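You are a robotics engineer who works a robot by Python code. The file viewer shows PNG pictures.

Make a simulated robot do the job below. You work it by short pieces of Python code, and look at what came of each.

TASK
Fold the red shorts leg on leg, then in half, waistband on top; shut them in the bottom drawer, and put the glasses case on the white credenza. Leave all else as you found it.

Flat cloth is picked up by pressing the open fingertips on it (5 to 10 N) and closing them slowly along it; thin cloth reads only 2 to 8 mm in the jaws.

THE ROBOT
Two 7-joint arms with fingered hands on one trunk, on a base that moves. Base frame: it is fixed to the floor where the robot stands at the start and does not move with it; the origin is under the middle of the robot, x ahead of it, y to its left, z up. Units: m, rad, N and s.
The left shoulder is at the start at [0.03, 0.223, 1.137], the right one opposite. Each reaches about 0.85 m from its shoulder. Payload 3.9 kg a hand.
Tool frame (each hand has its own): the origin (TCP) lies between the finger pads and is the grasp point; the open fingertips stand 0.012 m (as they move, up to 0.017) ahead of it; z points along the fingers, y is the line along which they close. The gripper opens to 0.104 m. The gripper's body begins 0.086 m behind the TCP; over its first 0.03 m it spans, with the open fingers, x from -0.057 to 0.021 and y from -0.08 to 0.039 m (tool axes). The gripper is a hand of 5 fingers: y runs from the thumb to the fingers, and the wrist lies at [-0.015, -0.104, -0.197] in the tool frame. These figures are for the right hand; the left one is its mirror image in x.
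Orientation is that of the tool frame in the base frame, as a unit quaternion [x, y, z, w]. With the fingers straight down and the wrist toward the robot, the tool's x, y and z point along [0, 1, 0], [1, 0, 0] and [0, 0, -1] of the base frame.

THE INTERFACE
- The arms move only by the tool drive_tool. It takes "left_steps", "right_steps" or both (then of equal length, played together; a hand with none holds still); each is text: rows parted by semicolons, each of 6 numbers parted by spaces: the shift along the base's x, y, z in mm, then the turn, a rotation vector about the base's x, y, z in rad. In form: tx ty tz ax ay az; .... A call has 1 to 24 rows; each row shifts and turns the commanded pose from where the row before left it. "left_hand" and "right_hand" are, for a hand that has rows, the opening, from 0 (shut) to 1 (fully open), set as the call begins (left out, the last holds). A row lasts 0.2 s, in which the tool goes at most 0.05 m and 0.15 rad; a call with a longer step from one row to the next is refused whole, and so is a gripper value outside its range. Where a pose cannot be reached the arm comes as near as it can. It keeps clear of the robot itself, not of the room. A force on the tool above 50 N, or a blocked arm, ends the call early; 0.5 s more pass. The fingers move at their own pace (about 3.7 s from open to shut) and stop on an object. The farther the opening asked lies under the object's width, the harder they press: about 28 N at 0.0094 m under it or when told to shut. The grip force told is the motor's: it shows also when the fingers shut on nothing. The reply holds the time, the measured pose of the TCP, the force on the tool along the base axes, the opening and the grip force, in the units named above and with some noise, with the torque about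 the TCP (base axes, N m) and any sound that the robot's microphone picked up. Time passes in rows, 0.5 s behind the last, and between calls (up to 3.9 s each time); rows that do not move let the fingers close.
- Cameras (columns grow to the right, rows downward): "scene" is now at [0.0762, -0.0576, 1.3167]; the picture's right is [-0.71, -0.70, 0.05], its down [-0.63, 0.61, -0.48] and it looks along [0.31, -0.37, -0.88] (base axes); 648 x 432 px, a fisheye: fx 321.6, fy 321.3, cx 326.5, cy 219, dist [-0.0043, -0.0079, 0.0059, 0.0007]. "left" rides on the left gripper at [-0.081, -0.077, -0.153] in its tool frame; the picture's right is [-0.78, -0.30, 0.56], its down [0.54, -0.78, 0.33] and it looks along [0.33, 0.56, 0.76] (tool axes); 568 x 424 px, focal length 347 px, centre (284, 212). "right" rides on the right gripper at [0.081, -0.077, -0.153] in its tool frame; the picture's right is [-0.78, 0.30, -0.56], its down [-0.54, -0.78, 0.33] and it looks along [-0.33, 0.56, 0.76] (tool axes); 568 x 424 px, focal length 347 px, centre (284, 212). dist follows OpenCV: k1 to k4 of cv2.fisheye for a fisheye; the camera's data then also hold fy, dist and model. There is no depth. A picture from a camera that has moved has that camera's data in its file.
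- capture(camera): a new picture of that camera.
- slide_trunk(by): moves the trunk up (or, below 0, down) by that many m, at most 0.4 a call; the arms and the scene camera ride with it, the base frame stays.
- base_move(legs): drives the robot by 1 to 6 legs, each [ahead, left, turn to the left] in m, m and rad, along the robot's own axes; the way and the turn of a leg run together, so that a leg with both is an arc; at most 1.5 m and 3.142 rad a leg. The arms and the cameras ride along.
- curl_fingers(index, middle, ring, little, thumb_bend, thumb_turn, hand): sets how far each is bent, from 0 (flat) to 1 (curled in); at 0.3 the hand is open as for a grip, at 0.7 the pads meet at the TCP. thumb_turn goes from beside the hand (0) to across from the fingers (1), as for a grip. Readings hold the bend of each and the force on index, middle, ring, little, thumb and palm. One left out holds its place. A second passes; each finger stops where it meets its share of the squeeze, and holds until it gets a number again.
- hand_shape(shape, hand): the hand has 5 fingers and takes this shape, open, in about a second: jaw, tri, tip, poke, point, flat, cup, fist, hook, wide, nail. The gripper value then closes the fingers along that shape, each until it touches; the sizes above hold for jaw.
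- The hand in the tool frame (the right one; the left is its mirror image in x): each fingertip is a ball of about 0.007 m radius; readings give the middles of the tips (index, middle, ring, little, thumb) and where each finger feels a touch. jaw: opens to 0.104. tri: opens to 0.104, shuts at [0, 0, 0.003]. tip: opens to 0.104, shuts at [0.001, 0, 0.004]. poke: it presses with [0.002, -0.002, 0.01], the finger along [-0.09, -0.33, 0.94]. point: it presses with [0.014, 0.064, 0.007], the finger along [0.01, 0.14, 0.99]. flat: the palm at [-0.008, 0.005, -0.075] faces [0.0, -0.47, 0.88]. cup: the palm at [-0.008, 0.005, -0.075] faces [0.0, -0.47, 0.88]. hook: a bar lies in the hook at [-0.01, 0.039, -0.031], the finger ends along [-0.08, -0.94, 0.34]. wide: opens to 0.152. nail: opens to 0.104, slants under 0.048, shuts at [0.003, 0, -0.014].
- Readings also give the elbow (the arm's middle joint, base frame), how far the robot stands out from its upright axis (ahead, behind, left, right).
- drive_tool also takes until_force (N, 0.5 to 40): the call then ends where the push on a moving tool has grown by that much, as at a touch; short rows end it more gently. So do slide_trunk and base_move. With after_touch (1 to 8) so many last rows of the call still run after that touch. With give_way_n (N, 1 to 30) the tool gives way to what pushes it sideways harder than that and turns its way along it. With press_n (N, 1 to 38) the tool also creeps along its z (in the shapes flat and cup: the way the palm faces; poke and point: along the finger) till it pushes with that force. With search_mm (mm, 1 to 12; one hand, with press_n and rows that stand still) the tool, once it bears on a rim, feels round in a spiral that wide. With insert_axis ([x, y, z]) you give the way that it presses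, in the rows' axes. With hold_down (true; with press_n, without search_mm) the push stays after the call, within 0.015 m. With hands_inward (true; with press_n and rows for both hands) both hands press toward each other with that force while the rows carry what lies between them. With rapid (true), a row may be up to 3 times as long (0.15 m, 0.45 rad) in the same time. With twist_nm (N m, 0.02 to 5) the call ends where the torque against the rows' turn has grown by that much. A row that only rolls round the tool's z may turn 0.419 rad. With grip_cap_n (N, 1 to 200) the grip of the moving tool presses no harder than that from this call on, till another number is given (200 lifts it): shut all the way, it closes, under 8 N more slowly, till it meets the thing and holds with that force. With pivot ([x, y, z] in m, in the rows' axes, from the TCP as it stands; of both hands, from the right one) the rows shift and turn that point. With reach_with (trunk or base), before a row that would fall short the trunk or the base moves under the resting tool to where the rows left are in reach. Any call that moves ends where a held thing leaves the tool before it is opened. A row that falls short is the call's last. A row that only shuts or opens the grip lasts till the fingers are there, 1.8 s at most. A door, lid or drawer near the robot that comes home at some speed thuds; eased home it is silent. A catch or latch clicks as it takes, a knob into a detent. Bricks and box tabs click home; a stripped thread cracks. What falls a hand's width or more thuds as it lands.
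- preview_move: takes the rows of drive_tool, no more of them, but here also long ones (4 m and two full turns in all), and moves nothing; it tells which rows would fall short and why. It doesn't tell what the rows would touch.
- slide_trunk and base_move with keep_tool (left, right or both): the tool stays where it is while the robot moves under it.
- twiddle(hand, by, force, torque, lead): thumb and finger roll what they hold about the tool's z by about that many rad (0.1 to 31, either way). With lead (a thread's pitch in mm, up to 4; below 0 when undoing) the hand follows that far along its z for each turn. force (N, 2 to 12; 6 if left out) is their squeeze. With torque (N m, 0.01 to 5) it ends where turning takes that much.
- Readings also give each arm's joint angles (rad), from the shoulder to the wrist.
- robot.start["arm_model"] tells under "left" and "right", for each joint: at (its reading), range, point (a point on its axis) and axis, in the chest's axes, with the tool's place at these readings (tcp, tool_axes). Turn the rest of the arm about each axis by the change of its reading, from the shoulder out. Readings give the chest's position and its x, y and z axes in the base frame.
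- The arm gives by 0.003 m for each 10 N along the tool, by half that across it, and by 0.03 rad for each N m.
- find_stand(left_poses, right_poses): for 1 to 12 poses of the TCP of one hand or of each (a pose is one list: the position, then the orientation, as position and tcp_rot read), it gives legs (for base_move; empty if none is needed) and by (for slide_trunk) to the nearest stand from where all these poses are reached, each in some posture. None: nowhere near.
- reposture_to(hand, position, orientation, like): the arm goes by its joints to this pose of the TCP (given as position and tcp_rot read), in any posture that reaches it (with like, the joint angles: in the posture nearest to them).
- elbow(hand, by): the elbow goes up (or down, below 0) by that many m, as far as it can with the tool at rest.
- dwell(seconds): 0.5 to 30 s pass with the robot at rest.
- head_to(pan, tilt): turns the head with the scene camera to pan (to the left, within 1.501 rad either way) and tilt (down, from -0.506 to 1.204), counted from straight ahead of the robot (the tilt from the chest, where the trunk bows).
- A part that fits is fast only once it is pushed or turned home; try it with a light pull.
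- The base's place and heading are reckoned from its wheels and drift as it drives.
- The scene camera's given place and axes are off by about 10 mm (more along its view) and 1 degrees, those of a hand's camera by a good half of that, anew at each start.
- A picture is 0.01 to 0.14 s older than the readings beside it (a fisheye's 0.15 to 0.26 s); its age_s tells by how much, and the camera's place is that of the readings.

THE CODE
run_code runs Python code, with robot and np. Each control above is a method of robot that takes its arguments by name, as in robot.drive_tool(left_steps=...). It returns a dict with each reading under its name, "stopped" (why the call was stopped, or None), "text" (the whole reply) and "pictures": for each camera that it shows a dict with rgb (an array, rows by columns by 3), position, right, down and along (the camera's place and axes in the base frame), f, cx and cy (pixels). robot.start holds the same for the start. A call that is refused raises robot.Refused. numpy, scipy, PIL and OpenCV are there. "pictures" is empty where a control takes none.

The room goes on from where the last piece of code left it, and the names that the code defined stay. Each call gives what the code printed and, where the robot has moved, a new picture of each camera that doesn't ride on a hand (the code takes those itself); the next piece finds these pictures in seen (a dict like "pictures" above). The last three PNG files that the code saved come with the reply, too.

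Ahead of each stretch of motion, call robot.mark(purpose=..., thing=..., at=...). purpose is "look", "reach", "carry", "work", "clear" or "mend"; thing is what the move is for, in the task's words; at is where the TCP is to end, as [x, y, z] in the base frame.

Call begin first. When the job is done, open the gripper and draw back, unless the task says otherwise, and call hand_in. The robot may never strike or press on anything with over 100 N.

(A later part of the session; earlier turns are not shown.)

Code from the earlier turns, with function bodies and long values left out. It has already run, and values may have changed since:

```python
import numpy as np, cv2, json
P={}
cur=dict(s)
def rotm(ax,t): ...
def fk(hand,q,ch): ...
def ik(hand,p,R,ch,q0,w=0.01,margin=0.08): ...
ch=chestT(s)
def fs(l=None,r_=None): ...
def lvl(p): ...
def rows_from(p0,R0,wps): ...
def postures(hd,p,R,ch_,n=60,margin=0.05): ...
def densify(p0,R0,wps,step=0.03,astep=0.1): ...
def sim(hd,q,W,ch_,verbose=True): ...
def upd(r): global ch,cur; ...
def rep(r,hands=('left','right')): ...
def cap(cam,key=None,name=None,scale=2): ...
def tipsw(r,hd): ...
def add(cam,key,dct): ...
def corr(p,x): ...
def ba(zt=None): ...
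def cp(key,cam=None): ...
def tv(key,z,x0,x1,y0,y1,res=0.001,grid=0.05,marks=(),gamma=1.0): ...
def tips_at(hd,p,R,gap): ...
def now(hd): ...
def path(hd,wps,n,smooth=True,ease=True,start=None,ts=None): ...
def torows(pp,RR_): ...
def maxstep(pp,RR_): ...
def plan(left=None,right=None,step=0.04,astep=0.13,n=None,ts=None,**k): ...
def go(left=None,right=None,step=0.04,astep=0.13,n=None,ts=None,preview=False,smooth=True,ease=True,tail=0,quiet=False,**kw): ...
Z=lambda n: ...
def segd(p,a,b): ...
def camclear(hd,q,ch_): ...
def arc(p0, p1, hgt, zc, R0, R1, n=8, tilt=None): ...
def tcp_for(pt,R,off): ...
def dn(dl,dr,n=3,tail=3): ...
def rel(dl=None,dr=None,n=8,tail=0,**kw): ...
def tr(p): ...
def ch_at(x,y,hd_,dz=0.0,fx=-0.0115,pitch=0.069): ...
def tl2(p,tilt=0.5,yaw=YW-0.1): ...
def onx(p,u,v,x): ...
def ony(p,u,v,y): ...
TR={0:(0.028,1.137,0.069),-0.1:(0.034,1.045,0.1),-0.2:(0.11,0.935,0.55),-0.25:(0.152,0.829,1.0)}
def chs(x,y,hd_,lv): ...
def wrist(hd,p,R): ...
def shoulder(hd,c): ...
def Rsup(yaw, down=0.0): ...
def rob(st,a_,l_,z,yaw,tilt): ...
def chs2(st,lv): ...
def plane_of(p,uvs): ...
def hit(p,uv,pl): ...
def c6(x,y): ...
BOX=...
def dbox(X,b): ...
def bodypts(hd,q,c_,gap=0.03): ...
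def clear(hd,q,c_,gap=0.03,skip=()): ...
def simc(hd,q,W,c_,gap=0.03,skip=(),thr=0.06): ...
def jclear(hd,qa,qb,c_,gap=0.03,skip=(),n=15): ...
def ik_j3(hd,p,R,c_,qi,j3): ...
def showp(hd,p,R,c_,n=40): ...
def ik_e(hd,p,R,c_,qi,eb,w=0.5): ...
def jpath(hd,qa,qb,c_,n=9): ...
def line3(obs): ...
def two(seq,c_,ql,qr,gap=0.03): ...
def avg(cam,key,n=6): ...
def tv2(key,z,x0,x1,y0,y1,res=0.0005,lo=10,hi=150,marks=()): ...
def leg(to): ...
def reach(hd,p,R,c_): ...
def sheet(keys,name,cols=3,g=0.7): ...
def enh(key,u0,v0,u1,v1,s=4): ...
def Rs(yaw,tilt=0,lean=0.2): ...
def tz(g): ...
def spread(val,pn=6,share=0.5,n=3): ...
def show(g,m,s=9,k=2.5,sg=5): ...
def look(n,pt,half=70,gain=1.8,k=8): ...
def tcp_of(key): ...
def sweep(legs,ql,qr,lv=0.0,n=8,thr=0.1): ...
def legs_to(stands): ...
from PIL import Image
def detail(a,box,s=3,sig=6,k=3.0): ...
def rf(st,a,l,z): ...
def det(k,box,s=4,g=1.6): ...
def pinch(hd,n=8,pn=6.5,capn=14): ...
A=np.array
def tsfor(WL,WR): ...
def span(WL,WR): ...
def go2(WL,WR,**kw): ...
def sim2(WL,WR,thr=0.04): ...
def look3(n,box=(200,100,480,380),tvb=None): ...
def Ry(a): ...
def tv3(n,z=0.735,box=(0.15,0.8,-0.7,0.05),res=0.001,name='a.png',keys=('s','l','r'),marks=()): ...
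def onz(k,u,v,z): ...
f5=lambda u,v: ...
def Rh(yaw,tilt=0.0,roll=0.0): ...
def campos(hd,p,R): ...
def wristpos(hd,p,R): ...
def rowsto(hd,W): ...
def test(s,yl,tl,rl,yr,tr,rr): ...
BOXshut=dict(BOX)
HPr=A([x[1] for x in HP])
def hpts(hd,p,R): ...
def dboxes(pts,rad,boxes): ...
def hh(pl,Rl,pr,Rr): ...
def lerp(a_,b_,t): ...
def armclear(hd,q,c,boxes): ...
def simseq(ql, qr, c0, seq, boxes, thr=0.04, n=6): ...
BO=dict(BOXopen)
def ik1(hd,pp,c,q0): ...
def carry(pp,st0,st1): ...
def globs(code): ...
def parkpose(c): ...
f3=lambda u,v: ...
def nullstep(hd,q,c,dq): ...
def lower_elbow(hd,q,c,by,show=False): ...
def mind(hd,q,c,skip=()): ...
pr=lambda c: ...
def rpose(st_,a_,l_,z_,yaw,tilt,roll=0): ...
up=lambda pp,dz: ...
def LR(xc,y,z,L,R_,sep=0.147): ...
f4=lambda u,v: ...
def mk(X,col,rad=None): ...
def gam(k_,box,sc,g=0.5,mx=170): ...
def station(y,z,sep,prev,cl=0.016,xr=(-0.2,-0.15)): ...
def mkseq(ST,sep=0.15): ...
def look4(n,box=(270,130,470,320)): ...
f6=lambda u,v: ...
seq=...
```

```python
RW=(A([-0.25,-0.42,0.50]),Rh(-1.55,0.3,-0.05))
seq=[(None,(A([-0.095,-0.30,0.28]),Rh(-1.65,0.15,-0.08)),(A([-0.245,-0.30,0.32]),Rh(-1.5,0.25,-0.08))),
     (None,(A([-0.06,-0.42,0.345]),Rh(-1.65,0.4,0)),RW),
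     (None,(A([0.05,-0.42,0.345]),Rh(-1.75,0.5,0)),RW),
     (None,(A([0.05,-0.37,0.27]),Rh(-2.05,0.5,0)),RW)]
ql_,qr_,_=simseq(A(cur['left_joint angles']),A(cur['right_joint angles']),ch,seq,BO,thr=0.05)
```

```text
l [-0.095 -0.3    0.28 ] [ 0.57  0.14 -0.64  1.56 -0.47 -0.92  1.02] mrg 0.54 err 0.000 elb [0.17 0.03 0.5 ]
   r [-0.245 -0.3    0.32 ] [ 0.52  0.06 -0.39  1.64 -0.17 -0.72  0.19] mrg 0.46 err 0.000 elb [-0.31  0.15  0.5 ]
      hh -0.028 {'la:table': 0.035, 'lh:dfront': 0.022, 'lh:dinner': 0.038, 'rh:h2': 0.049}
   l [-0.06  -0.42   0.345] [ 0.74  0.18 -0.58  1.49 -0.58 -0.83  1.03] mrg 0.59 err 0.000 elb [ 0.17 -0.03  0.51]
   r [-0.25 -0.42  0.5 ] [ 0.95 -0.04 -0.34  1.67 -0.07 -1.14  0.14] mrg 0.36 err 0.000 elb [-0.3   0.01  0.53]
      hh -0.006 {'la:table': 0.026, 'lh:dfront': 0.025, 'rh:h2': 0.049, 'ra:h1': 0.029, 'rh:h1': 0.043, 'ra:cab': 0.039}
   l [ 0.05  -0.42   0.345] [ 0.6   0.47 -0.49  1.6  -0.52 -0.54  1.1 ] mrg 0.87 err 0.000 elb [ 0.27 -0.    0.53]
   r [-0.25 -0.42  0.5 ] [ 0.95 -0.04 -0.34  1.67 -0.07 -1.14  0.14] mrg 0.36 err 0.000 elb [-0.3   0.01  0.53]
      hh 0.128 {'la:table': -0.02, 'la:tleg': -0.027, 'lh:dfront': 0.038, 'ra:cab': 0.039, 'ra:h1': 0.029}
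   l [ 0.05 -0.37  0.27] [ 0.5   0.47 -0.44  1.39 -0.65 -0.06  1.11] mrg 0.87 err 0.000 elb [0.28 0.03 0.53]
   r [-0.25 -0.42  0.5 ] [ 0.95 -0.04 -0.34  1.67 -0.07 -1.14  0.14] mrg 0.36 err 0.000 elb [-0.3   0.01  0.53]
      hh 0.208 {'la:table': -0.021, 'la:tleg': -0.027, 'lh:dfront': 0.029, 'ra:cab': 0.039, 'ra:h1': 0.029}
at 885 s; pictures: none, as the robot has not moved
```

```python
BN={k_:v for k_,v in BO.items() if k_ not in('dfront','dinner','dnear','dfar','dback')}
RW=(A([-0.225,-0.44,0.56]),Rh(-1.62,0.35,-0.05))
seqR=[(None,(A([-0.098,-0.205,0.22]),Rh(-1.70,-0.06,-0.13)),(A([-0.243,-0.24,0.30]),Rh(-1.47,0.22,-0.1))),
      (None,(A([-0.098,-0.26,0.25]),Rh(-1.68,0.0,-0.1)),(A([-0.24,-0.35,0.45]),Rh(-1.55,0.3,-0.07))),
     (None,(A([-0.075,-0.36,0.32]),Rh(-1.35,0.15,0.05)),RW),
     (None,(A([0.035,-0.37,0.335]),Rh(-1.05,0.1,0.15)),RW),
     (None,(A([0.05,-0.34,0.28]),Rh(-1.05,0.05,0.15)),RW)]
ql_,qr_,_=simseq(A(cur['left_joint angles']),A(cur['right_joint angles']),ch,seqR,BO,thr=0.05)
seqP=[(None,(A([-0.06,-0.30,0.275]),Rh(-1.35,0.15,0.0)),RW),(None,(A([-0.2,-0.22,0.27]),Rh(-1.95,0.35,-0.1)),RW),(None,(A([-0.345,-0.14,0.265]),Rh(-2.45,0.45,-0.1)),RW),(None,(A([-0.372,-0.135,0.265]),Rh(-2.5,0.45,-0.1)),RW)]
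ql2,qr2,_=simseq(ql_,qr_,ch,seqP,BN,thr=0.05)
```

```text
l [-0.098 -0.205  0.22 ] [ 0.46  0.16 -0.69  1.53 -0.34 -0.9   1.  ] mrg 0.56 err 0.000 elb [0.18 0.06 0.5 ]
   r [-0.243 -0.24   0.3  ] [ 0.36  0.11 -0.4   1.74 -0.21 -0.69  0.19] mrg 0.51 err 0.000 elb [-0.31  0.2   0.5 ]
      hh -0.024 {'la:table': 0.036, 'lh:dfront': 0.022, 'lh:dinner': 0.031, 'rh:dnear': 0.043}
   l [-0.098 -0.26   0.25 ] [ 0.56  0.15 -0.67  1.54 -0.33 -0.96  0.96] mrg 0.55 err 0.000 elb [0.17 0.03 0.5 ]
   r [-0.24 -0.35  0.45] [ 0.69 -0.02 -0.37  1.84 -0.17 -1.06  0.15] mrg 0.38 err 0.000 elb [-0.29  0.09  0.5 ]
      hh 0.008 {'la:table': 0.034, 'lh:dfront': 0.023, 'lh:dinner': 0.037}
   l [-0.075 -0.36   0.32 ] [ 0.74 -0.   -0.58  1.45 -0.61 -1.25  1.1 ] mrg 0.40 err 0.000 elb [ 0.11 -0.01  0.51]
   r [-0.225 -0.44   0.56 ] [ 1.03 -0.17 -0.34  1.68 -0.22 -1.22  0.18] mrg 0.23 err 0.000 elb [-0.27 -0.02  0.55]
      hh 0.104 {'la:table': 0.037, 'lh:dfront': 0.023}
   l [ 0.035 -0.37   0.335] [ 0.75  0.06 -0.41  1.51 -0.6  -1.48  1.09] mrg 0.46 err 0.000 elb [ 0.14 -0.02  0.51]
   r [-0.225 -0.44   0.56 ] [ 1.03 -0.17 -0.34  1.68 -0.22 -1.22  0.18] mrg 0.23 err 0.000 elb [-0.27 -0.02  0.55]
      hh 0.116 {'la:table': 0.041, 'lh:dfront': 0.019}
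   l [ 0.05 -0.34  0.28] [ 0.66  0.08 -0.4   1.46 -0.57 -1.38  1.16] mrg 0.48 err 0.000 elb [0.15 0.   0.5 ]
   r [-0.225 -0.44   0.56 ] [ 1.03 -0.17 -0.34  1.68 -0.22 -1.22  0.18] mrg 0.23 err 0.000 elb [-0.27 -0.02  0.55]
      hh 0.126 {'la:table': 0.038, 'lh:dfront': 0.01}
   l [-0.06  -0.3    0.275] [ 0.56  0.05 -0.61  1.51 -0.69 -1.15  1.23] mrg 0.45 err 0.000 elb [0.14 0.04 0.5 ]
   r [-0.225 -0.44   0.56 ] [ 1.03 -0.17 -0.34  1.68 -0.22 -1.22  0.18] mrg 0.23 err 0.000 elb [-0.27 -0.02  0.55]
      hh 0.175 {'la:table': 0.039}
   l [-0.2  -0.22  0.27] [ 0.53  0.09 -0.91  1.45 -0.85 -0.7   1.26] mrg 0.49 err 0.000 elb [0.16 0.05 0.5 ]
   r [-0.225 -0.44   0.56 ] [ 1.03 -0.17 -0.34  1.68 -0.22 -1.22  0.18] mrg 0.23 err 0.000 elb [-0.27 -0.02  0.55]
      hh 0.216 {'la:table': 0.042}
   l [-0.345 -0.14   0.265] [ 0.67 -0.08 -1.12  1.14 -0.92 -0.36  1.23] mrg 0.32 err 0.000 elb [0.09 0.02 0.5 ]
   r [-0.225 -0.44   0.56 ] [ 1.03 -0.17 -0.34  1.68 -0.22 -1.22  0.18] mrg 0.23 err 0.000 elb [-0.27 -0.02  0.55]
      hh 0.263 {'la:table': 0.044, 'lh:cab': 0.031, 'lh:h2': 0.047}
   l [-0.372 -0.135  0.265] [ 0.71 -0.15 -1.13  1.04 -0.92 -0.32  1.23] mrg 0.25 err 0.000 elb [0.06 0.02 0.51]
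   r [-0.225 -0.44   0.56 ] [ 1.03 -0.17 -0.34  1.68 -0.22 -1.22  0.18] mrg 0.23 err 0.000 elb [-0.27 -0.02  0.55]
      hh 0.292 {'lh:cab': 0.003, 'lh:h2': 0.041}
at 885 s; pictures: none, as the robot has not moved
```

```python
def simmin(ql,qr,c,seq,boxes,n=6):
    q={'left':ql,'right':qr}; prev={hd:fk(hd,q[hd],c)[:2] for hd in q}; worst={}
    for _,L,R_ in seq:
        tgt={'left':L,'right':R_}
        for i in range(1,n+1):
            ps={}
            for hd in q:
                pp=lerp(prev[hd],tgt[hd],i/n); ps[hd]=pp; q[hd]=ik1(hd,pp,c,q[hd])
                for nm,d in (('a',armclear(hd,q[hd],c,boxes)),('h',dboxes(hpts(hd,*pp),HPr,boxes))):
                    k_=min(d,key=d.get); key=hd[0]+nm
                    if d[k_]<worst.get(key,(9,))[0]: worst[key]=(round(float(d[k_]),3),k_)
            worst['hh']=(min(round(float(hh(*ps['left'],*ps['right'])),3),worst.get('hh',(9,))[0]),'')
        prev=dict(tgt)
    print(worst); return worst
def safe(seq,boxes,arm=0.02,hand=0.008):
    w=simmin(A(cur['left_joint angles']),A(cur['right_joint angles']),ch,seq,boxes)
    return min(w['la'][0],w['ra'][0])>=arm and min(w['lh'][0],w['rh'][0])>=hand and w['hh'][0]>=0.003
seqR=[(None,(A([-0.093,-0.30,0.255]),Rh(-1.66,0.0,-0.1)),(A([-0.245,-0.205,0.25]),Rh(-1.46,0.22,-0.1))),
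      (None,(A([-0.07,-0.37,0.32]),Rh(-1.35,0.1,0.05)),(A([-0.243,-0.235,0.37]),Rh(-1.52,0.25,-0.08))),
     (None,(A([0.035,-0.37,0.335]),Rh(-1.05,0.1,0.15)),(A([-0.235,-0.30,0.47]),Rh(-1.58,0.2,-0.06)))]
if safe(seqR,BO):
    r=go([x[1] for x in seqR],[x[2] for x in seqR],step=0.025,left_hand=0.0)
    look4(181)
```

```text
{'la': (0.032, 'table'), 'lh': (0.018, 'dfront'), 'ra': (0.069, 'cred'), 'rh': (0.034, 'dnear'), 'hh': (0.028, '')}
t 889.9 stopped None {"left joints allow a turn about the tool's z of": [3.491, -1.92], "right joints allow a turn about the tool's z of": [1.222, -4.189], 'stops so far': '3, the hardest at 69 N'}
left p [0.0346, -0.3699, 0.335] q [0.961, 0.261, 0.086, 0.026] F [0.5, 0.0, -0.3] gap 0.0 grip 3.2 ff [0.0, 0.0, 0.1, 0.0, 0.0, 0.0]
     j [0.836, 0.215, -0.623, 1.52, -0.412, -1.581, 1.255] elbow [0.175, -0.055, 0.521]
right p [-0.2347, -0.3002, 0.4706] q [0.995, -0.007, -0.031, 0.099] F [0.6, 0.2, -0.1] gap 0.04 grip 0.0 ff [0.0, 0.1, 0.0, 0.0, 0.1, 0.0]
     j [0.784, 0.218, -0.62, 2.028, -0.101, -1.356, 0.469] elbow [-0.373, 0.081, 0.516]
base [-0.0413, 0.2608, -1.788] chest [-0.0698, 0.1428, 0.8439] trunk [0.001, 0.392] out [0.65, 0.47, 0.36, 0.35]
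{'table': 0.023}
{'cab': 0.026, 'cred': 0.007}
at 891 s; pictures: scene, a.png, b.png
```

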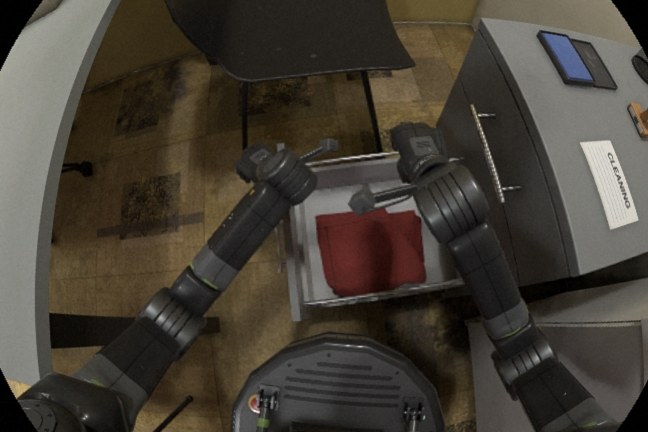

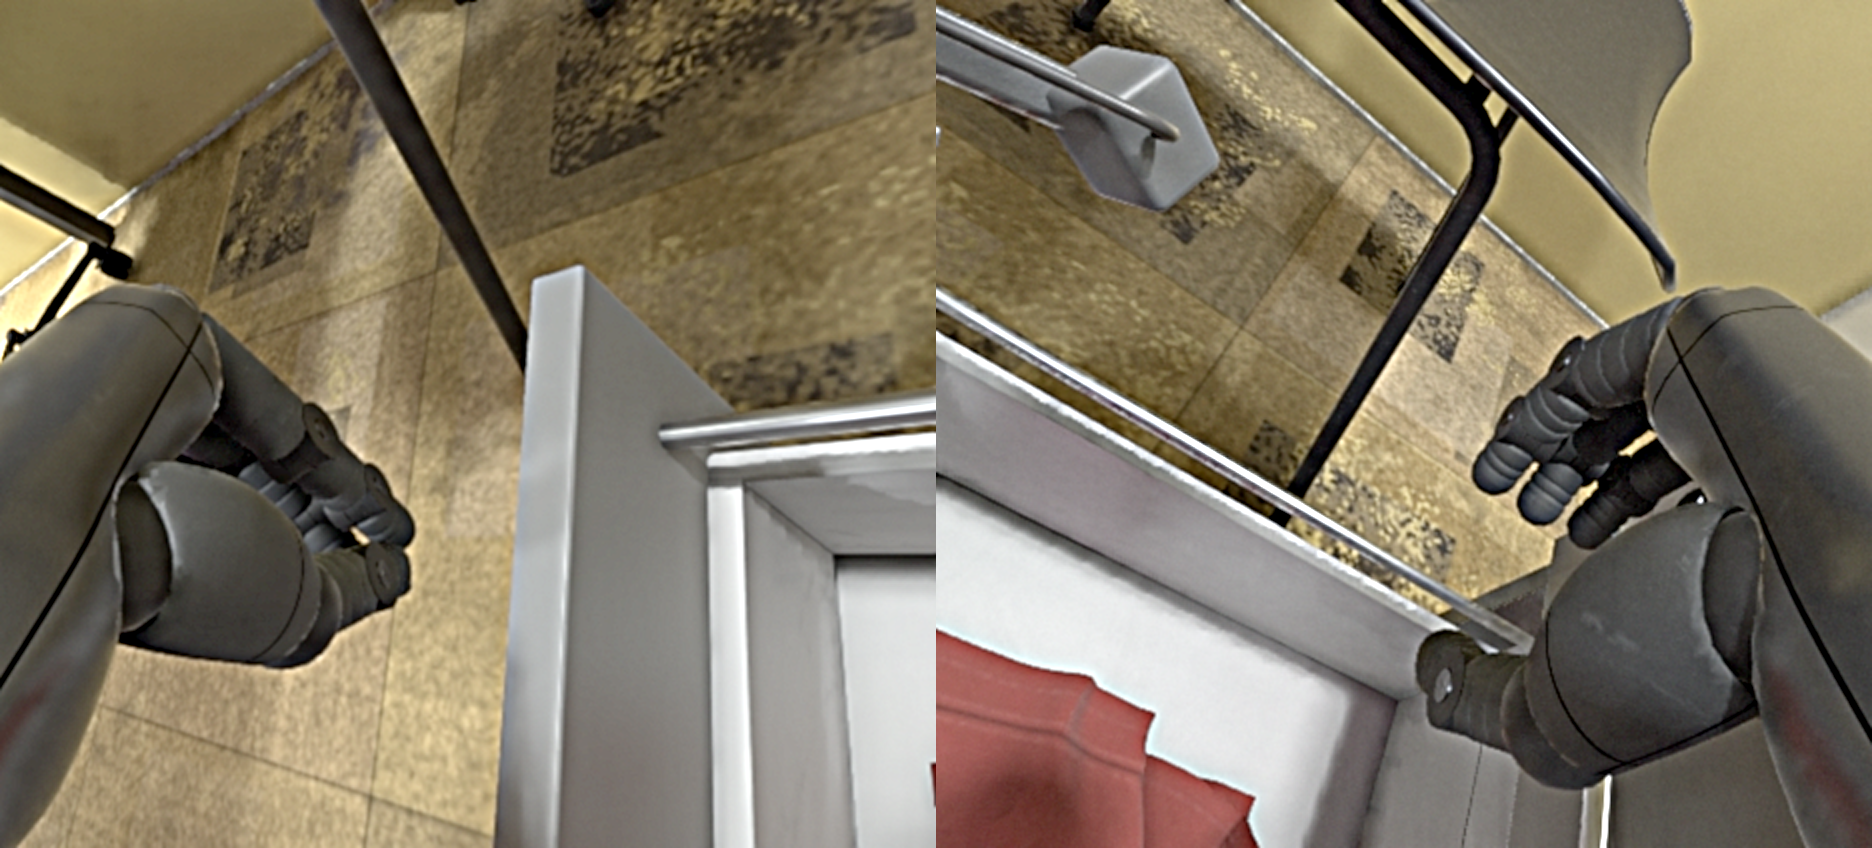

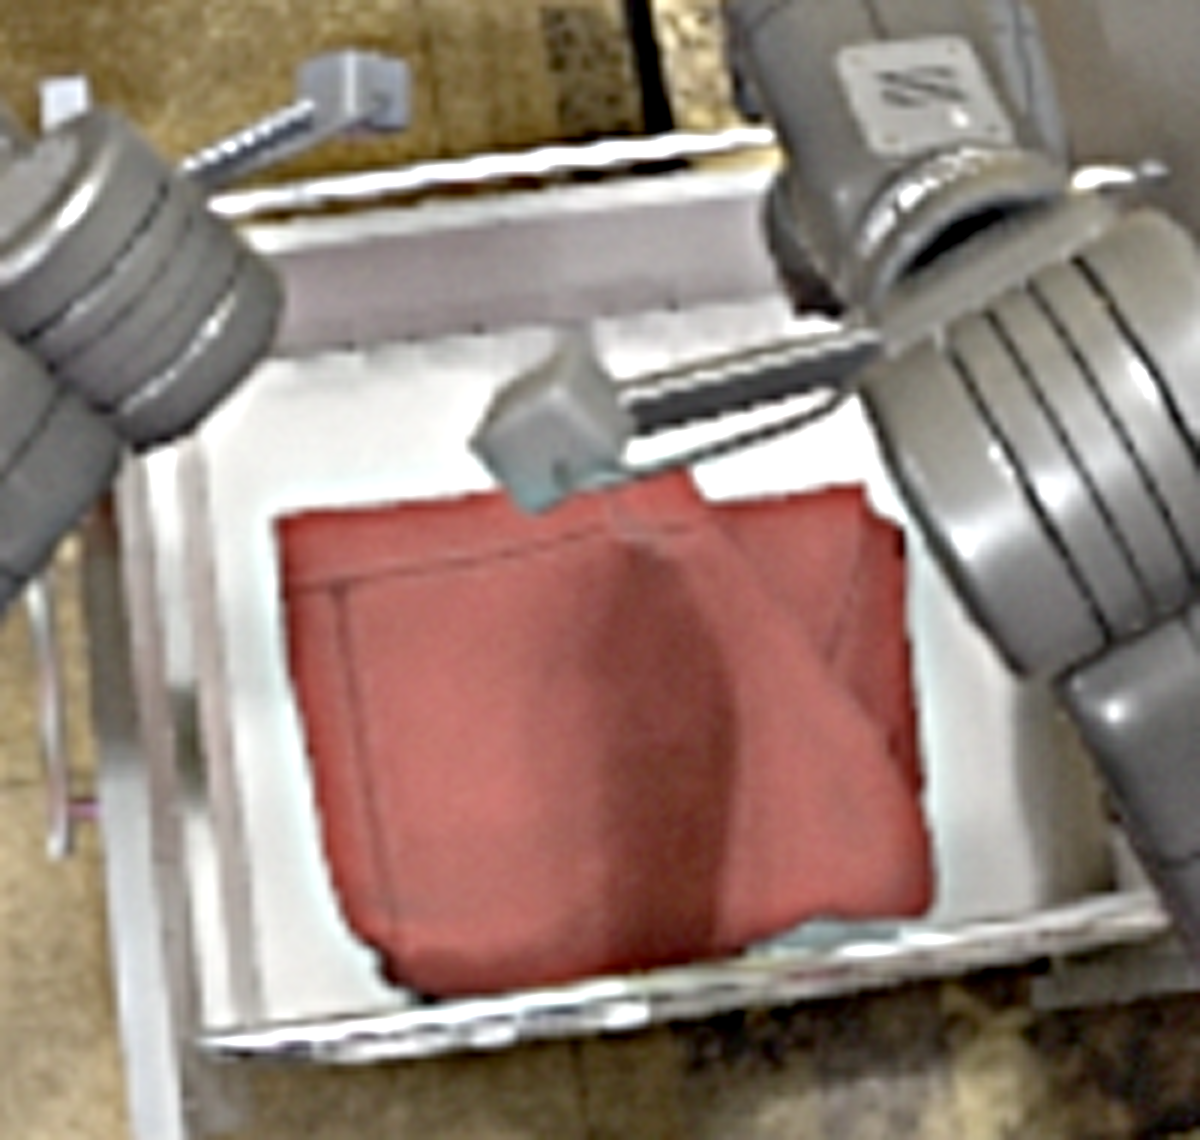

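```python
f6=lambda u,v:(270+u/6,130+v/6)
print([np.round(onz('s181',*f6(u,v),0.085)[:2],3).tolist() for u,v in [(275,522),(685,468),(862,487),(903,540),(932,905),(660,965),(400,990),(340,910)]])
Rn=now('right')
seq0=[(None,(A([0.052,-0.365,0.30]),Rh(-1.05,0.05,0.15)),Rn),(None,(A([0.055,-0.355,0.275]),Rh(-1.05,0.05,0.12)),Rn)]
ql_,qr_,_=simseq(A(cur['left_joint angles']),A(cur['right_joint angles']),ch,seq0,BO,thr=0.05)
seqP=[(None,(A([-0.06,-0.335,0.272]),Rh(-1.2,0.1,0.05)),Rn),(None,(A([-0.17,-0.29,0.268]),Rh(-1.65,0.25,-0.08)),Rn),(None,(A([-0.27,-0.21,0.265]),Rh(-2.15,0.4,-0.15)),Rn),(None,(A([-0.335,-0.15,0.265]),Rh(-2.45,0.45,-0.12)),Rn),(None,(A([-0.372,-0.14,0.265]),Rh(-2.5,0.45,-0.12)),Rn)]
ql2,qr2,_=simseq(ql_,qr_,ch,seqP,BN,thr=0.05)
def facegap(pp):
    pts=hpts('left',*pp); m=(pts[:,2]-HPr)<0.30
    ext=[pts[i,0]-(HPr[i] if pts[i,2]<0.3 else np.sqrt(max(HPr[i]**2-(pts[i,2]-0.3)**2,0))) for i in np.where(m)[0]]
    return round(float(min(ext)-pp[0][0]),3)
print([facegap(x[1]) for x in seq0+seqP])
```

```text
[[-0.052, -0.332], [-0.253, -0.333], [-0.339, -0.312], [-0.355, -0.283], [-0.337, -0.106], [-0.205, -0.098], [-0.085, -0.102], [-0.062, -0.143]]
   l [ 0.052 -0.365  0.3  ] [ 0.81  0.24 -0.6   1.45 -0.37 -1.48  1.27] mrg 0.52 err 0.000 elb [ 0.19 -0.05  0.52]
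   r [-0.235 -0.3    0.471] [ 0.78  0.22 -0.62  2.03 -0.1  -1.35  0.47] mrg 0.48 err 0.000 elb [-0.37  0.08  0.52]
      hh 0.093 {'la:table': 0.019, 'lh:dfront': 0.022, 'ra:cab': 0.025, 'ra:cred': 0.005}
   l [ 0.055 -0.355  0.275] [ 0.76  0.24 -0.61  1.42 -0.38 -1.4   1.33] mrg 0.60 err 0.000 elb [ 0.19 -0.04  0.51]
   r [-0.235 -0.3    0.471] [ 0.78  0.22 -0.62  2.03 -0.1  -1.35  0.47] mrg 0.48 err 0.000 elb [-0.37  0.08  0.52]
      hh 0.122 {'la:table': 0.017, 'lh:dfront': 0.014, 'ra:cab': 0.025, 'ra:cred': 0.005, 'la:tleg': 0.049}
   l [-0.06  -0.335  0.272] [ 0.79  0.08 -0.76  1.33 -0.52 -1.34  1.41] mrg 0.48 err 0.000 elb [ 0.13 -0.03  0.51]
   r [-0.235 -0.3    0.471] [ 0.78  0.22 -0.62  2.03 -0.1  -1.35  0.47] mrg 0.48 err 0.000 elb [-0.37  0.08  0.52]
      hh 0.048 {'la:table': 0.022, 'ra:cab': 0.025, 'ra:cred': 0.005}
   l [-0.17  -0.29   0.268] [ 0.75  0.09 -0.99  1.34 -0.66 -1.    1.43] mrg 0.49 err 0.000 elb [ 0.14 -0.02  0.51]
   r [-0.235 -0.3    0.471] [ 0.78  0.22 -0.62  2.03 -0.1  -1.35  0.47] mrg 0.48 err 0.000 elb [-0.37  0.08  0.52]
      hh 0.045 {'la:table': 0.04, 'ra:cab': 0.025, 'ra:cred': 0.005}
   l [-0.27  -0.21   0.265] [ 0.76  0.09 -1.2   1.28 -0.82 -0.61  1.47] mrg 0.49 err 0.000 elb [ 0.14 -0.02  0.51]
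   r [-0.235 -0.3    0.471] [ 0.78  0.22 -0.62  2.03 -0.1  -1.35  0.47] mrg 0.48 err 0.000 elb [-0.37  0.08  0.52]
      hh 0.104 {'la:table': 0.039, 'ra:cab': 0.025, 'ra:cred': 0.005}
   l [-0.335 -0.15   0.265] [ 0.8  -0.   -1.31  1.16 -0.88 -0.44  1.44] mrg 0.40 err 0.000 elb [ 0.1  -0.02  0.51]
   r [-0.235 -0.3    0.471] [ 0.78  0.22 -0.62  2.03 -0.1  -1.35  0.47] mrg 0.48 err 0.000 elb [-0.37  0.08  0.52]
      hh 0.132 {'la:table': 0.042, 'ra:cab': 0.025, 'ra:cred': 0.005, 'lh:h2': 0.047, 'lh:cab': 0.041}
   l [-0.372 -0.14   0.265] [ 0.83 -0.11 -1.33  1.03 -0.9  -0.39  1.45] mrg 0.29 err 0.000 elb [ 0.07 -0.02  0.52]
   r [-0.235 -0.3    0.471] [ 0.78  0.22 -0.62  2.03 -0.1  -1.35  0.47] mrg 0.48 err 0.000 elb [-0.37  0.08  0.52]
      hh 0.148 {'lh:cab': 0.004, 'lh:h2': 0.042, 'ra:cab': 0.025, 'ra:cred': 0.005}
[-0.003, -0.03, -0.025, -0.008, -0.012, -0.013, -0.013]
at 891 s; pictures: none, as the robot has not moved
```

```python
import inspect
print([ (np.round(x[1][0],3)) for x in seq0]); print([ (np.round(x[1][0],3)) for x in seqP])
print(BOX.keys()); print(BN.keys()); print(BOXshut.keys())
print(now('left'), now('right'))
```

```text
[array([ 0.052, -0.365,  0.3  ]), array([ 0.055, -0.355,  0.275])]
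[array([-0.06 , -0.335,  0.272]), array([-0.17 , -0.29 ,  0.268]), array([-0.27 , -0.21 ,  0.265]), array([-0.335, -0.15 ,  0.265]), array([-0.372, -0.14 ,  0.265])]
dict_keys(['table', 'tleg', 'cab', 'h1', 'h2', 'dfront', 'dinner', 'dnear', 'dfar', 'seat', 'back', 'cred', 'cleg', 'dback', 'kettle', 'backL', 'tissue', 'items'])
dict_keys(['table', 'tleg', 'cab', 'h1', 'h2', 'seat', 'back', 'cred', 'cleg', 'kettle', 'backL', 'tissue', 'items'])
dict_keys(['table', 'tleg', 'cab', 'h1', 'h2', 'seat', 'back', 'cred', 'cleg', 'kettle', 'h3', 'backL', 'tissue'])
(array([ 0.0346, -0.3699,  0.335 ]), array([[ 0.8489,  0.4973,  0.1789],
       [ 0.5063, -0.8624, -0.0051],
       [ 0.1518,  0.0949, -0.9839]])) (array([-0.2347, -0.3002,  0.4706]), array([[ 0.998 , -0.0078, -0.063 ],
       [-0.0201, -0.9803, -0.1964],
       [-0.0603,  0.1973, -0.9785]]))
at 891 s; pictures: none, as the robot has not moved
```

```python
Rn=now('right')
seqA=[(None,x[1],Rn) for x in seq0]
seqB=[(None,x[1],Rn) for x in seqP]
ql,qr,c=simseq(A(cur['left_joint angles']),A(cur['right_joint angles']),ch,seqA,BOX,0.03)
simseq(ql,qr,c,seqB,BN,0.03)
r=robot.capture(camera='scene'); Image.fromarray(r['pictures']['scene']['rgb']).resize((1296,864)).save('a.png')
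```

```text
l [ 0.052 -0.365  0.3  ] [ 0.81  0.24 -0.6   1.45 -0.37 -1.48  1.27] mrg 0.52 err 0.000 elb [ 0.19 -0.05  0.52]
   r [-0.235 -0.3    0.471] [ 0.78  0.22 -0.62  2.03 -0.1  -1.35  0.47] mrg 0.48 err 0.000 elb [-0.37  0.08  0.52]
      hh 0.093 {'la:table': 0.019, 'ra:cab': 0.025, 'ra:cred': 0.005, 'lh:dfront': 0.022}
   l [ 0.055 -0.355  0.275] [ 0.76  0.24 -0.61  1.42 -0.38 -1.4   1.33] mrg 0.60 err 0.000 elb [ 0.19 -0.04  0.51]
   r [-0.235 -0.3    0.471] [ 0.78  0.22 -0.62  2.03 -0.1  -1.35  0.47] mrg 0.48 err 0.000 elb [-0.37  0.08  0.52]
      hh 0.122 {'la:table': 0.017, 'lh:dfront': 0.014, 'ra:cab': 0.025, 'ra:cred': 0.005}
   l [-0.06  -0.335  0.272] [ 0.79  0.08 -0.76  1.33 -0.52 -1.34  1.41] mrg 0.48 err 0.000 elb [ 0.13 -0.03  0.51]
   r [-0.235 -0.3    0.471] [ 0.78  0.22 -0.62  2.03 -0.1  -1.35  0.47] mrg 0.48 err 0.000 elb [-0.37  0.08  0.52]
      hh 0.048 {'la:table': 0.022, 'ra:cab': 0.025, 'ra:cred': 0.005}
   l [-0.17  -0.29   0.268] [ 0.75  0.09 -0.99  1.34 -0.66 -1.    1.43] mrg 0.49 err 0.000 elb [ 0.14 -0.02  0.51]
   r [-0.235 -0.3    0.471] [ 0.78  0.22 -0.62  2.03 -0.1  -1.35  0.47] mrg 0.48 err 0.000 elb [-0.37  0.08  0.52]
      hh 0.045 {'ra:cab': 0.025, 'ra:cred': 0.005}
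   l [-0.27  -0.21   0.265] [ 0.76  0.09 -1.2   1.28 -0.82 -0.61  1.47] mrg 0.49 err 0.000 elb [ 0.14 -0.02  0.51]
   r [-0.235 -0.3    0.471] [ 0.78  0.22 -0.62  2.03 -0.1  -1.35  0.47] mrg 0.48 err 0.000 elb [-0.37  0.08  0.52]
      hh 0.104 {'ra:cab': 0.025, 'ra:cred': 0.005}
   l [-0.335 -0.15   0.265] [ 0.8  -0.   -1.31  1.16 -0.88 -0.44  1.44] mrg 0.40 err 0.000 elb [ 0.1  -0.02  0.51]
   r [-0.235 -0.3    0.471] [ 0.78  0.22 -0.62  2.03 -0.1  -1.35  0.47] mrg 0.48 err 0.000 elb [-0.37  0.08  0.52]
      hh 0.132 {'ra:cab': 0.025, 'ra:cred': 0.005}
   l [-0.372 -0.14   0.265] [ 0.83 -0.11 -1.33  1.03 -0.9  -0.39  1.45] mrg 0.29 err 0.000 elb [ 0.07 -0.02  0.52]
   r [-0.235 -0.3    0.471] [ 0.78  0.22 -0.62  2.03 -0.1  -1.35  0.47] mrg 0.48 err 0.000 elb [-0.37  0.08  0.52]
      hh 0.148 {'ra:cab': 0.025, 'ra:cred': 0.005, 'lh:cab': 0.004}
at 893 s; pictures: a.png
```

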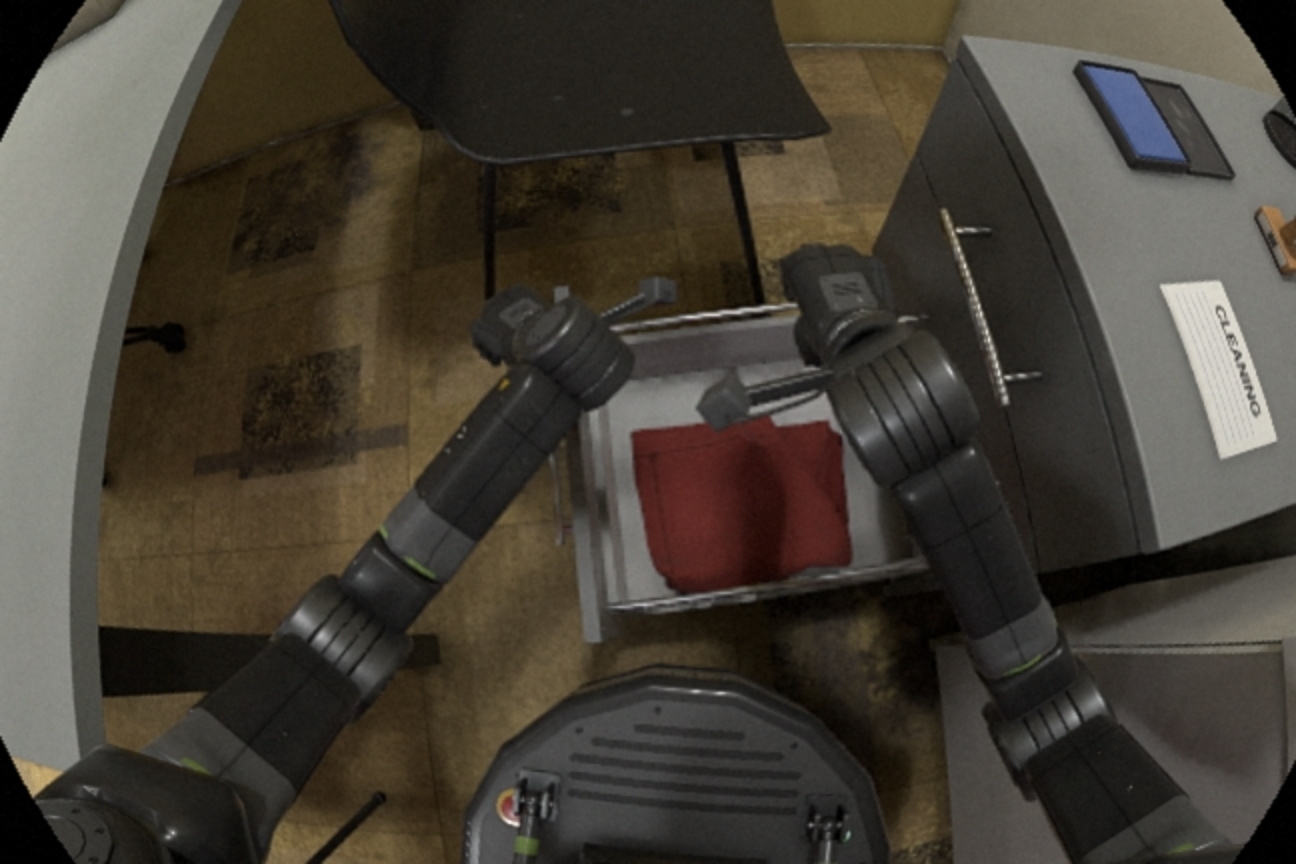

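```python
robot.mark(purpose='work',thing='bottom drawer',at=[-0.335,-0.15,0.265])
r=go(left=[x[1] for x in seq0],step=0.025)
if not r['stopped']:
    r=go(left=[x[1] for x in seqP[:2]],step=0.016,astep=0.08)
print(r['text'][:400])
print({k_:round(float(v),3) for k_,v in armclear('left',A(cur['left_joint angles']),ch,BN).items() if v<0.06})
print(hh(*now('left'),*now('right')))
```

```text
t 894.1 stopped None {"left joints allow a turn about the tool's z of": [3.142, -1.571], 'stops so far': '3, the hardest at 69 N'}
left p [0.0555, -0.3553, 0.2746] q [0.964, 0.258, 0.064, 0.008] F [0.5, 0.0, -0.3] gap 0.0 grip 3.0 ff [0.0, 0.0, 0.1, 0.0, 0.0, 0.0]
     j [0.757, 0.241, -0.592, 1.422, -0.386, -1.396, 1.321] elbow [0.189, -0.034, 0.515]
base [-0.0413, 0.2608, -1.788] chest [-0.0697, 0.1429, 0.844] trunk [0.001, 0.392] out [0.65, 0.47, 0.36, 0.35]
t 898.6 stopped None {'left_touch': [[-0.0147, 0.0138, -0.016], None, None, None, None], "left joints allow a turn about the tool's z of": [3.142, -0.873], 'stops so far': '3, the hardest at 69 N'}
left p [-0.1693, -0.29, 0.2685] q [0.991, -0.044, -0.045, 0.122] F [3.3, -0.7, -0.2] gap 0.0 grip 2.7 ff [2.9, 0.0, 0.0, 0.0, 0.1, 0.0]
     j [0.747, 0.096, -0.981, 1.351, -0.653, -1.0, 1.426] elbow [0.139, -0.015, 0.507]
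base [-0.0413, 0.2608, -1.788] chest [-0.07, 0.1434, 0.8444] trunk [0.001, 0.392] out [0.65, 0.47, 0.31, 0.35]
time: 898.6
left_position: [-0.1693, -0.29, 0.2685]
left_tcp_rot: [0.991, -0.044, -0.045, 0.122]
left_force: [3.3, -0.7, -0.2]
left_wrist_torque: [-0.05, 0.11, 0.01]
left_finger_gap: 0.0
left_gripper_force: 2.7
left_shape: jaw
left_bend: [0.7, 0.71, 0.71, 0.71, 0.69, 1.0]
left_finger forces: [2.9, 0.0, 0.0, 0.0, 0.1, 0.0]
left_fingertips: [[-0.0065, 0.0045, 0.0031], [0.0107, 0.0019, 0.0035], [0.02
{'table': 0.04}
0.08825857008397422
at 899 s; pictures: scene
```

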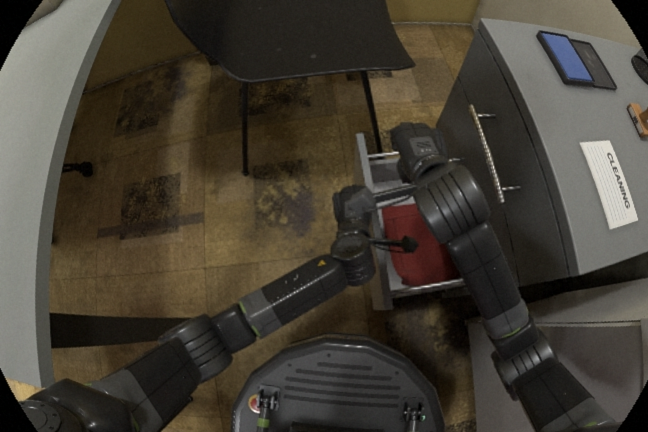

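```python
robot.mark(purpose='work',thing='bottom drawer',at=[-0.378,-0.14,0.265])
r=go(left=[x[1] for x in seqP[2:4]],step=0.014,astep=0.07)
if not r['stopped'] and abs(r['left_force'][0])<8:
    r=rel(dl=[-45,8,0],n=12,until_force=7)
print([l for l in r['text'].split('\n') if any(k in l for k in('sound','stop','touch','fingertips'))])
```

```text
t 903.1 stopped None {"left joints allow a turn about the tool's z of": [1.92, -0.698], 'stops so far': '3, the hardest at 69 N'}
left p [-0.336, -0.15, 0.2653] q [0.875, -0.426, -0.149, 0.176] F [2.3, 0.2, -1.1] gap 0.0 grip 2.8 ff [0.0, 0.0, 0.0, 0.0, 0.0, 0.1]
     j [0.803, 0.003, -1.311, 1.173, -0.878, -0.431, 1.443] elbow [0.104, -0.02, 0.51]
base [-0.0413, 0.2608, -1.788] chest [-0.0704, 0.1433, 0.844] trunk [0.001, 0.392] out [0.65, 0.47, 0.28, 0.35]
t 906.1 stopped stopped in row 12 (left hand): the force on the tool changed by as much as was asked; the commanded pose now lies on the row's line, as far along as the tool got {"left joints allow a turn about the tool's z of": [1.92, -0.524], 'heard': 'click', 'stops so far': '3, the hardest at 69 N', 'stopped in row 12 (left hand)': "the force on the tool changed by as much as was asked; the commanded pose now lies on the row's line, as far along as the tool got"}
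left p [-0.3746, -0.1433, 0.2649] q [0.875, -0.425, -0.15, 0.176] F [2.9, 0.2, -0.4] gap 0.0 grip 3.2 ff [0.0, 0.0, 0.0, 0.0, 0.1, 0.1]
     j [0.916, -0.105, -1.484, 1.028, -0.89, -0.511, 1.642] elbow [0.062, -0.042, 0.524]
base [-0.0413, 0.2608, -1.788] chest [-0.0706, 0.1432, 0.8436] trunk [0.001, 0.392] out [0.65, 0.47, 0.28, 0.35]
['left_fingertips: [[-0.0061, -0.0013, 0.003], [0.0108, 0.0025, 0.003], [0.027, 0.0042, 0.0004], [0.0417, 0.006, -0.0122], [0.0018, -0.0086, 0.0019]]', 'right_fingertips: [[0.0064, 0.0256, 0.0038], [-0.0119, 0.0262, 0.0024], [-0.0285, 0.0264, -0.0002], [-0.0431, 0.0279, -0.0116], [0.0002, -0.0267, 0.0018]]', 'stops so far: 3, the hardest at 69 N', "stopped in row 12 (left hand): the force on the tool changed by as much as was asked; the commanded pose now lies on the row's line, as far along as the tool got"]
at 906 s; pictures: scene
```

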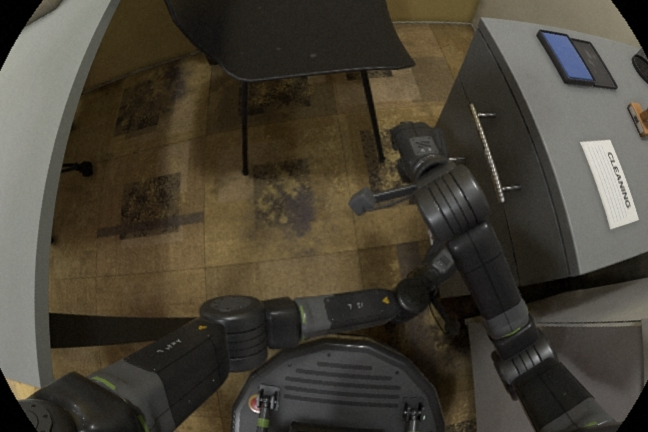

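```python
BOX.clear(); BOX.update(BOXshut)
avg('left','l182',6); avg('right','r182',6); avg('scene','s182',8)
Image.fromarray(np.hstack([gam('l182',(0,0,568,424),1,g=0.6),gam('r182',(0,0,568,424),1,g=0.6)])).save('a.png')
Image.fromarray(gam('s182',(380,200,580,380),5,g=0.55,mx=150)).save('b.png')
print(BOX)
```

```text
{'table': ((0.24, -1.17, 0.695), (1.4, 0.015, 0.73)), 'tleg': ((0.3, -0.07, 0), (0.335, -0.02, 0.7)), 'cab': ((-0.95, -0.463, 0.0), (-0.388, -0.041, 0.657)), 'h1': ((-0.39, -0.338, 0.56), (-0.345, -0.167, 0.58)), 'h2': ((-0.39, -0.338, 0.394), (-0.345, -0.167, 0.41)), 'seat': ((-0.31, -0.97, 0.42), (0.14, -0.53, 0.48)), 'back': ((0.08, -0.97, 0.45), (0.2, -0.54, 0.81)), 'cred': ((-0.9, 0.03, 0), (-0.45, 1.7, 0.72)), 'cleg': ((-0.258, -0.58, 0.25), (-0.215, -0.546, 0.42)), 'kettle': ((-0.78, 0.08, 0.72), (-0.555, 0.34, 0.98)), 'h3': ((-0.39, -0.338, 0.16), (-0.345, -0.167, 0.18)), 'backL': ((0.38, 0.12, 0.45), (0.88, 0.32, 0.81)), 'tissue': ((0.43, -0.83, 0.73), (0.7, -0.7, 0.8))}
at 906 s; pictures: a.png, b.png
```

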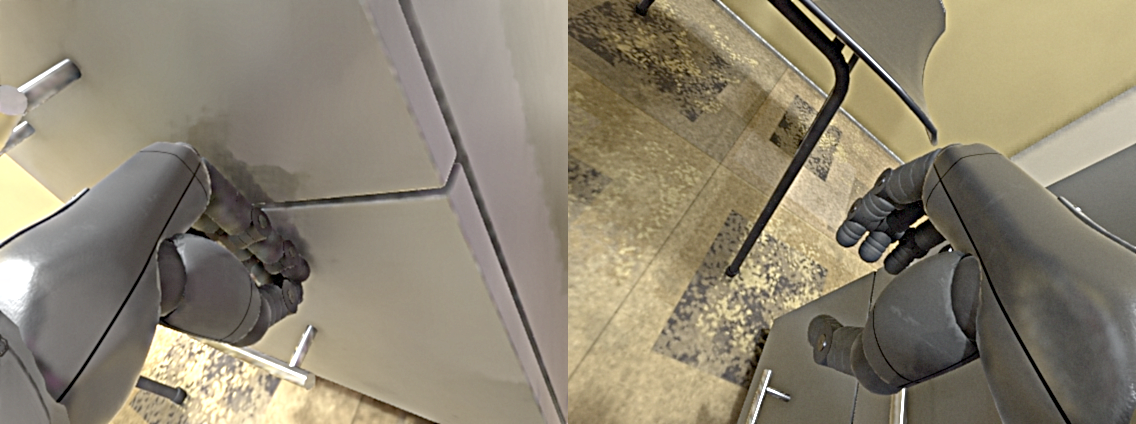

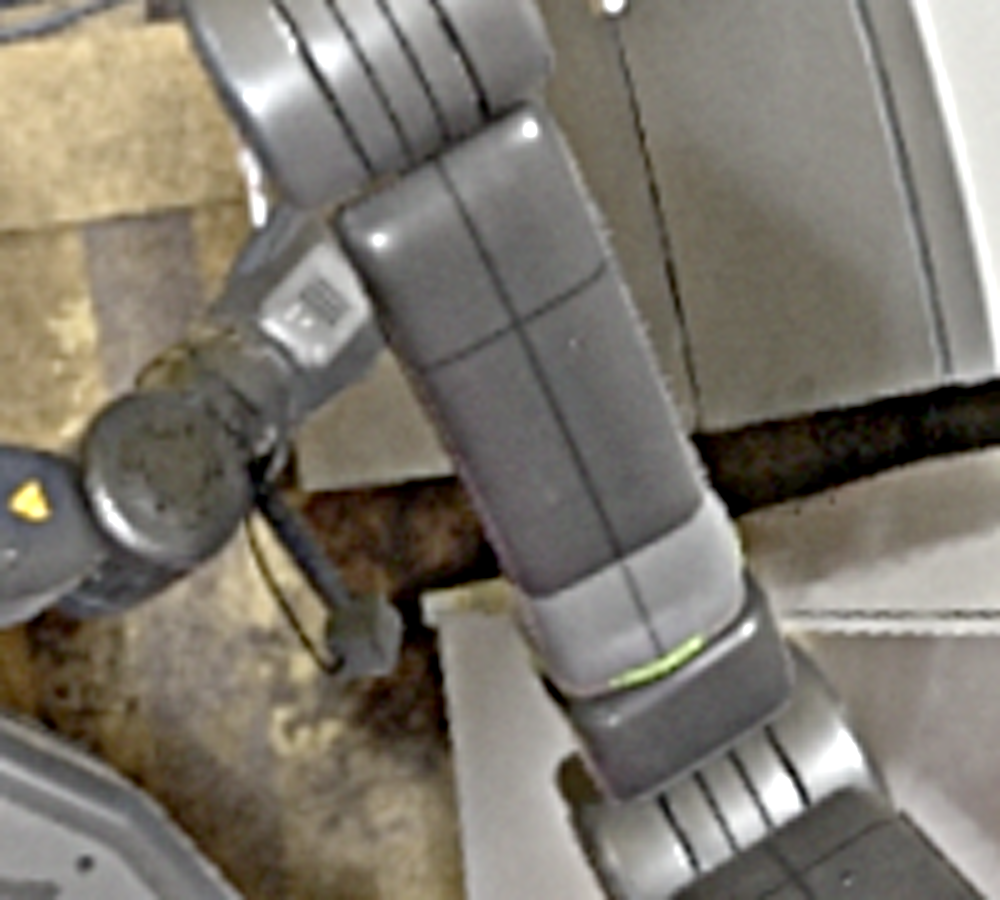

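```python
st=tuple(cur['robot x, y, heading']); print(st, TR)
ql0=A(cur['left_joint angles']); qr0=A(cur['right_joint angles'])
L1=(A([-0.30,-0.165,0.275]),Rh(-2.35,0.45,-0.12)); R1=(A([-0.22,-0.31,0.48]),Rh(-1.75,0.22,-0.03))
L2=(A([-0.14,-0.24,0.30]),Rh(-1.8,0.3,-0.05)); R2=(A([-0.215,-0.32,0.51]),Rh(-1.9,0.25,0))
L3=(A([0.02,-0.30,0.38]),Rh(-1.35,0.25,0)); R3=(A([-0.215,-0.32,0.54]),Rh(-1.95,0.3,0))
L4=(A([0.04,-0.32,0.50]),Rh(-1.25,0.3,0)); R4=(A([-0.215,-0.32,0.56]),Rh(-1.95,0.3,0))
seqW=[(None,L1,R1),(None,L2,R2),(None,L3,R3),(None,L4,R4)]
ql,qr,c=simseq(ql0,qr0,ch,seqW,BOX,0.05)
up=lambda X,d:(X[0]+[0,0,d],X[1])
simseq(ql,qr,c,[(chs2(st,-0.2),up(L4,0.052),up(R4,0.052)),(chs2(st,-0.1),up(L4,0.152),up(R4,0.152)),(chs2(st,0),up(L4,0.252),up(R4,0.252))],BOX,0.06)
print([k for k in P.keys() if not k[0] in 'lr' or not k[1].isdigit()])
```

```text
(-0.0413, 0.2608, -1.788) {0: (0.028, 1.137, 0.069), -0.1: (0.034, 1.045, 0.1), -0.2: (0.11, 0.935, 0.55), -0.25: (0.152, 0.829, 1.0), 't': [np.float64(0.028), np.float64(1.137), np.float64(0.069)]}
   l [-0.3   -0.165  0.275] [ 0.89  0.11 -1.46  1.3  -0.83 -0.63  1.58] mrg 0.51 err 0.000 elb [ 0.13 -0.05  0.52]
   r [-0.22 -0.31  0.48] [ 0.79  0.11 -0.64  1.99 -0.28 -1.43  0.59] mrg 0.51 err 0.000 elb [-0.34  0.07  0.51]
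      hh 0.152 {'lh:cab': 0.014, 'lh:h2': 0.038, 'ra:cab': 0.028, 'ra:cred': 0.024, 'la:table': 0.04}
   l [-0.14 -0.24  0.3 ] [ 0.79  0.33 -1.25  1.66 -0.6  -1.13  1.49] mrg 0.73 err 0.000 elb [ 0.21 -0.04  0.52]
   r [-0.215 -0.32   0.51 ] [ 0.83  0.01 -0.64  1.98 -0.41 -1.53  0.67] mrg 0.42 err 0.000 elb [-0.31  0.05  0.51]
      hh 0.138 {'la:table': 0.007, 'la:tleg': 0.028}
   l [ 0.02 -0.3   0.38] [ 0.76  0.57 -0.97  1.99 -0.4  -1.52  1.46] mrg 0.49 err 0.000 elb [ 0.29 -0.04  0.55]
   r [-0.215 -0.32   0.54 ] [ 0.86 -0.02 -0.66  2.02 -0.49 -1.59  0.68] mrg 0.38 err 0.000 elb [-0.3   0.04  0.52]
      hh 0.088 {'la:table': -0.032, 'la:tleg': -0.045}
   l [ 0.04 -0.32  0.5 ] [ 0.9   0.57 -0.86  2.23 -0.3  -1.84  1.3 ] mrg 0.17 err 0.000 elb [ 0.28 -0.08  0.56]
   r [-0.215 -0.32   0.56 ] [ 0.89 -0.04 -0.65  2.05 -0.48 -1.65  0.64] mrg 0.36 err 0.000 elb [-0.3   0.03  0.52]
      hh 0.015 {'la:table': -0.034, 'la:tleg': -0.047}
   l [ 0.04  -0.32   0.552] [ 0.91  0.52 -0.88  1.97 -0.32 -1.63  1.37] mrg 0.38 err 0.000 elb [ 0.28 -0.04  0.67]
   r [-0.215 -0.32   0.612] [ 0.9  -0.01 -0.62  1.82 -0.45 -1.42  0.73] mrg 0.40 err 0.000 elb [-0.3   0.07  0.63]
      hh 0.015 {'la:table': -0.06, 'la:tleg': -0.04, 'ra:cab': 0.059}
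   l [ 0.04  -0.32   0.652] [ 0.68  0.49 -0.97  1.69 -0.2  -1.5   1.43] mrg 0.51 err 0.000 elb [ 0.27 -0.02  0.8 ]
   r [-0.215 -0.32   0.712] [ 0.65  0.01 -0.64  1.52 -0.34 -1.29  0.82] mrg 0.41 err 0.000 elb [-0.3   0.09  0.78]
      hh 0.015 {'la:table': -0.06, 'la:tleg': -0.037}
   l [ 0.04  -0.32   0.752] [ 0.67  0.49 -0.97  1.68 -0.18 -1.51  1.42] mrg 0.50 err 0.000 elb [ 0.27 -0.02  0.9 ]
   r [-0.215 -0.32   0.812] [ 0.65  0.01 -0.64  1.5  -0.32 -1.3   0.81] mrg 0.41 err 0.000 elb [-0.3   0.09  0.87]
      hh 0.015 {'la:table': 0.028}
['scene0', 'left0', 'right0', 'a', 'b', 'c', 'd', 'e', 's1', 's5', 's6', 's7', 's8', 's11', 's12', 's13', 's14', 's15', 's16', 's17', 's18', 's19', 's20', 's22', 's23', 's24', 's25', 's26', 's27', 's28', 's29', 's30', 's31', 's32', 'chair_before', 's33', 's35', 's36', 's39', 's40', 's41', 's42', 's43', 's46', 's47', 's48', 's49', 's50', 's51', 's52', 's53', 's54', 's55', 's56', 's57', 's58', 's59', 's60', 's61', 's62', 's64', 's65', 's66', 's67', 's69', 's70', 's71', 's72', 's73', 's77', 's80', 's81', 's82', 's83', 's84', 's85', 's86', 's87', 's88', 's89', 's90', 's91', 's92', 's95', 's98', 's99', 's100', 's103', 's104', 's105', 's106', 's107', 's112', 's113', 's114', 's115', 's116', 's117', 's118', 's121', 's122', 's125', 's126', 's127', 's129', 's130', 's131', 's132', 's133', 's134', 's135', 's136', 's137', 's138', 's139', 's140', 's141', 's142', 's144', 's145', 's146', 's147', 's148', 's149', 's151', 's152', 's153', 's154', 's156', 's157', 's158', 's159', 's160', 's161', 's162', 's164', 's165', 's166', 's167', 's168', 's169', 's170', 's171', 's172', 's173', 's174', 's175', 's176', 's177', 's178', 's179', 's180', 's181', 's182']
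at 906 s; pictures: none, as the robot has not moved
```

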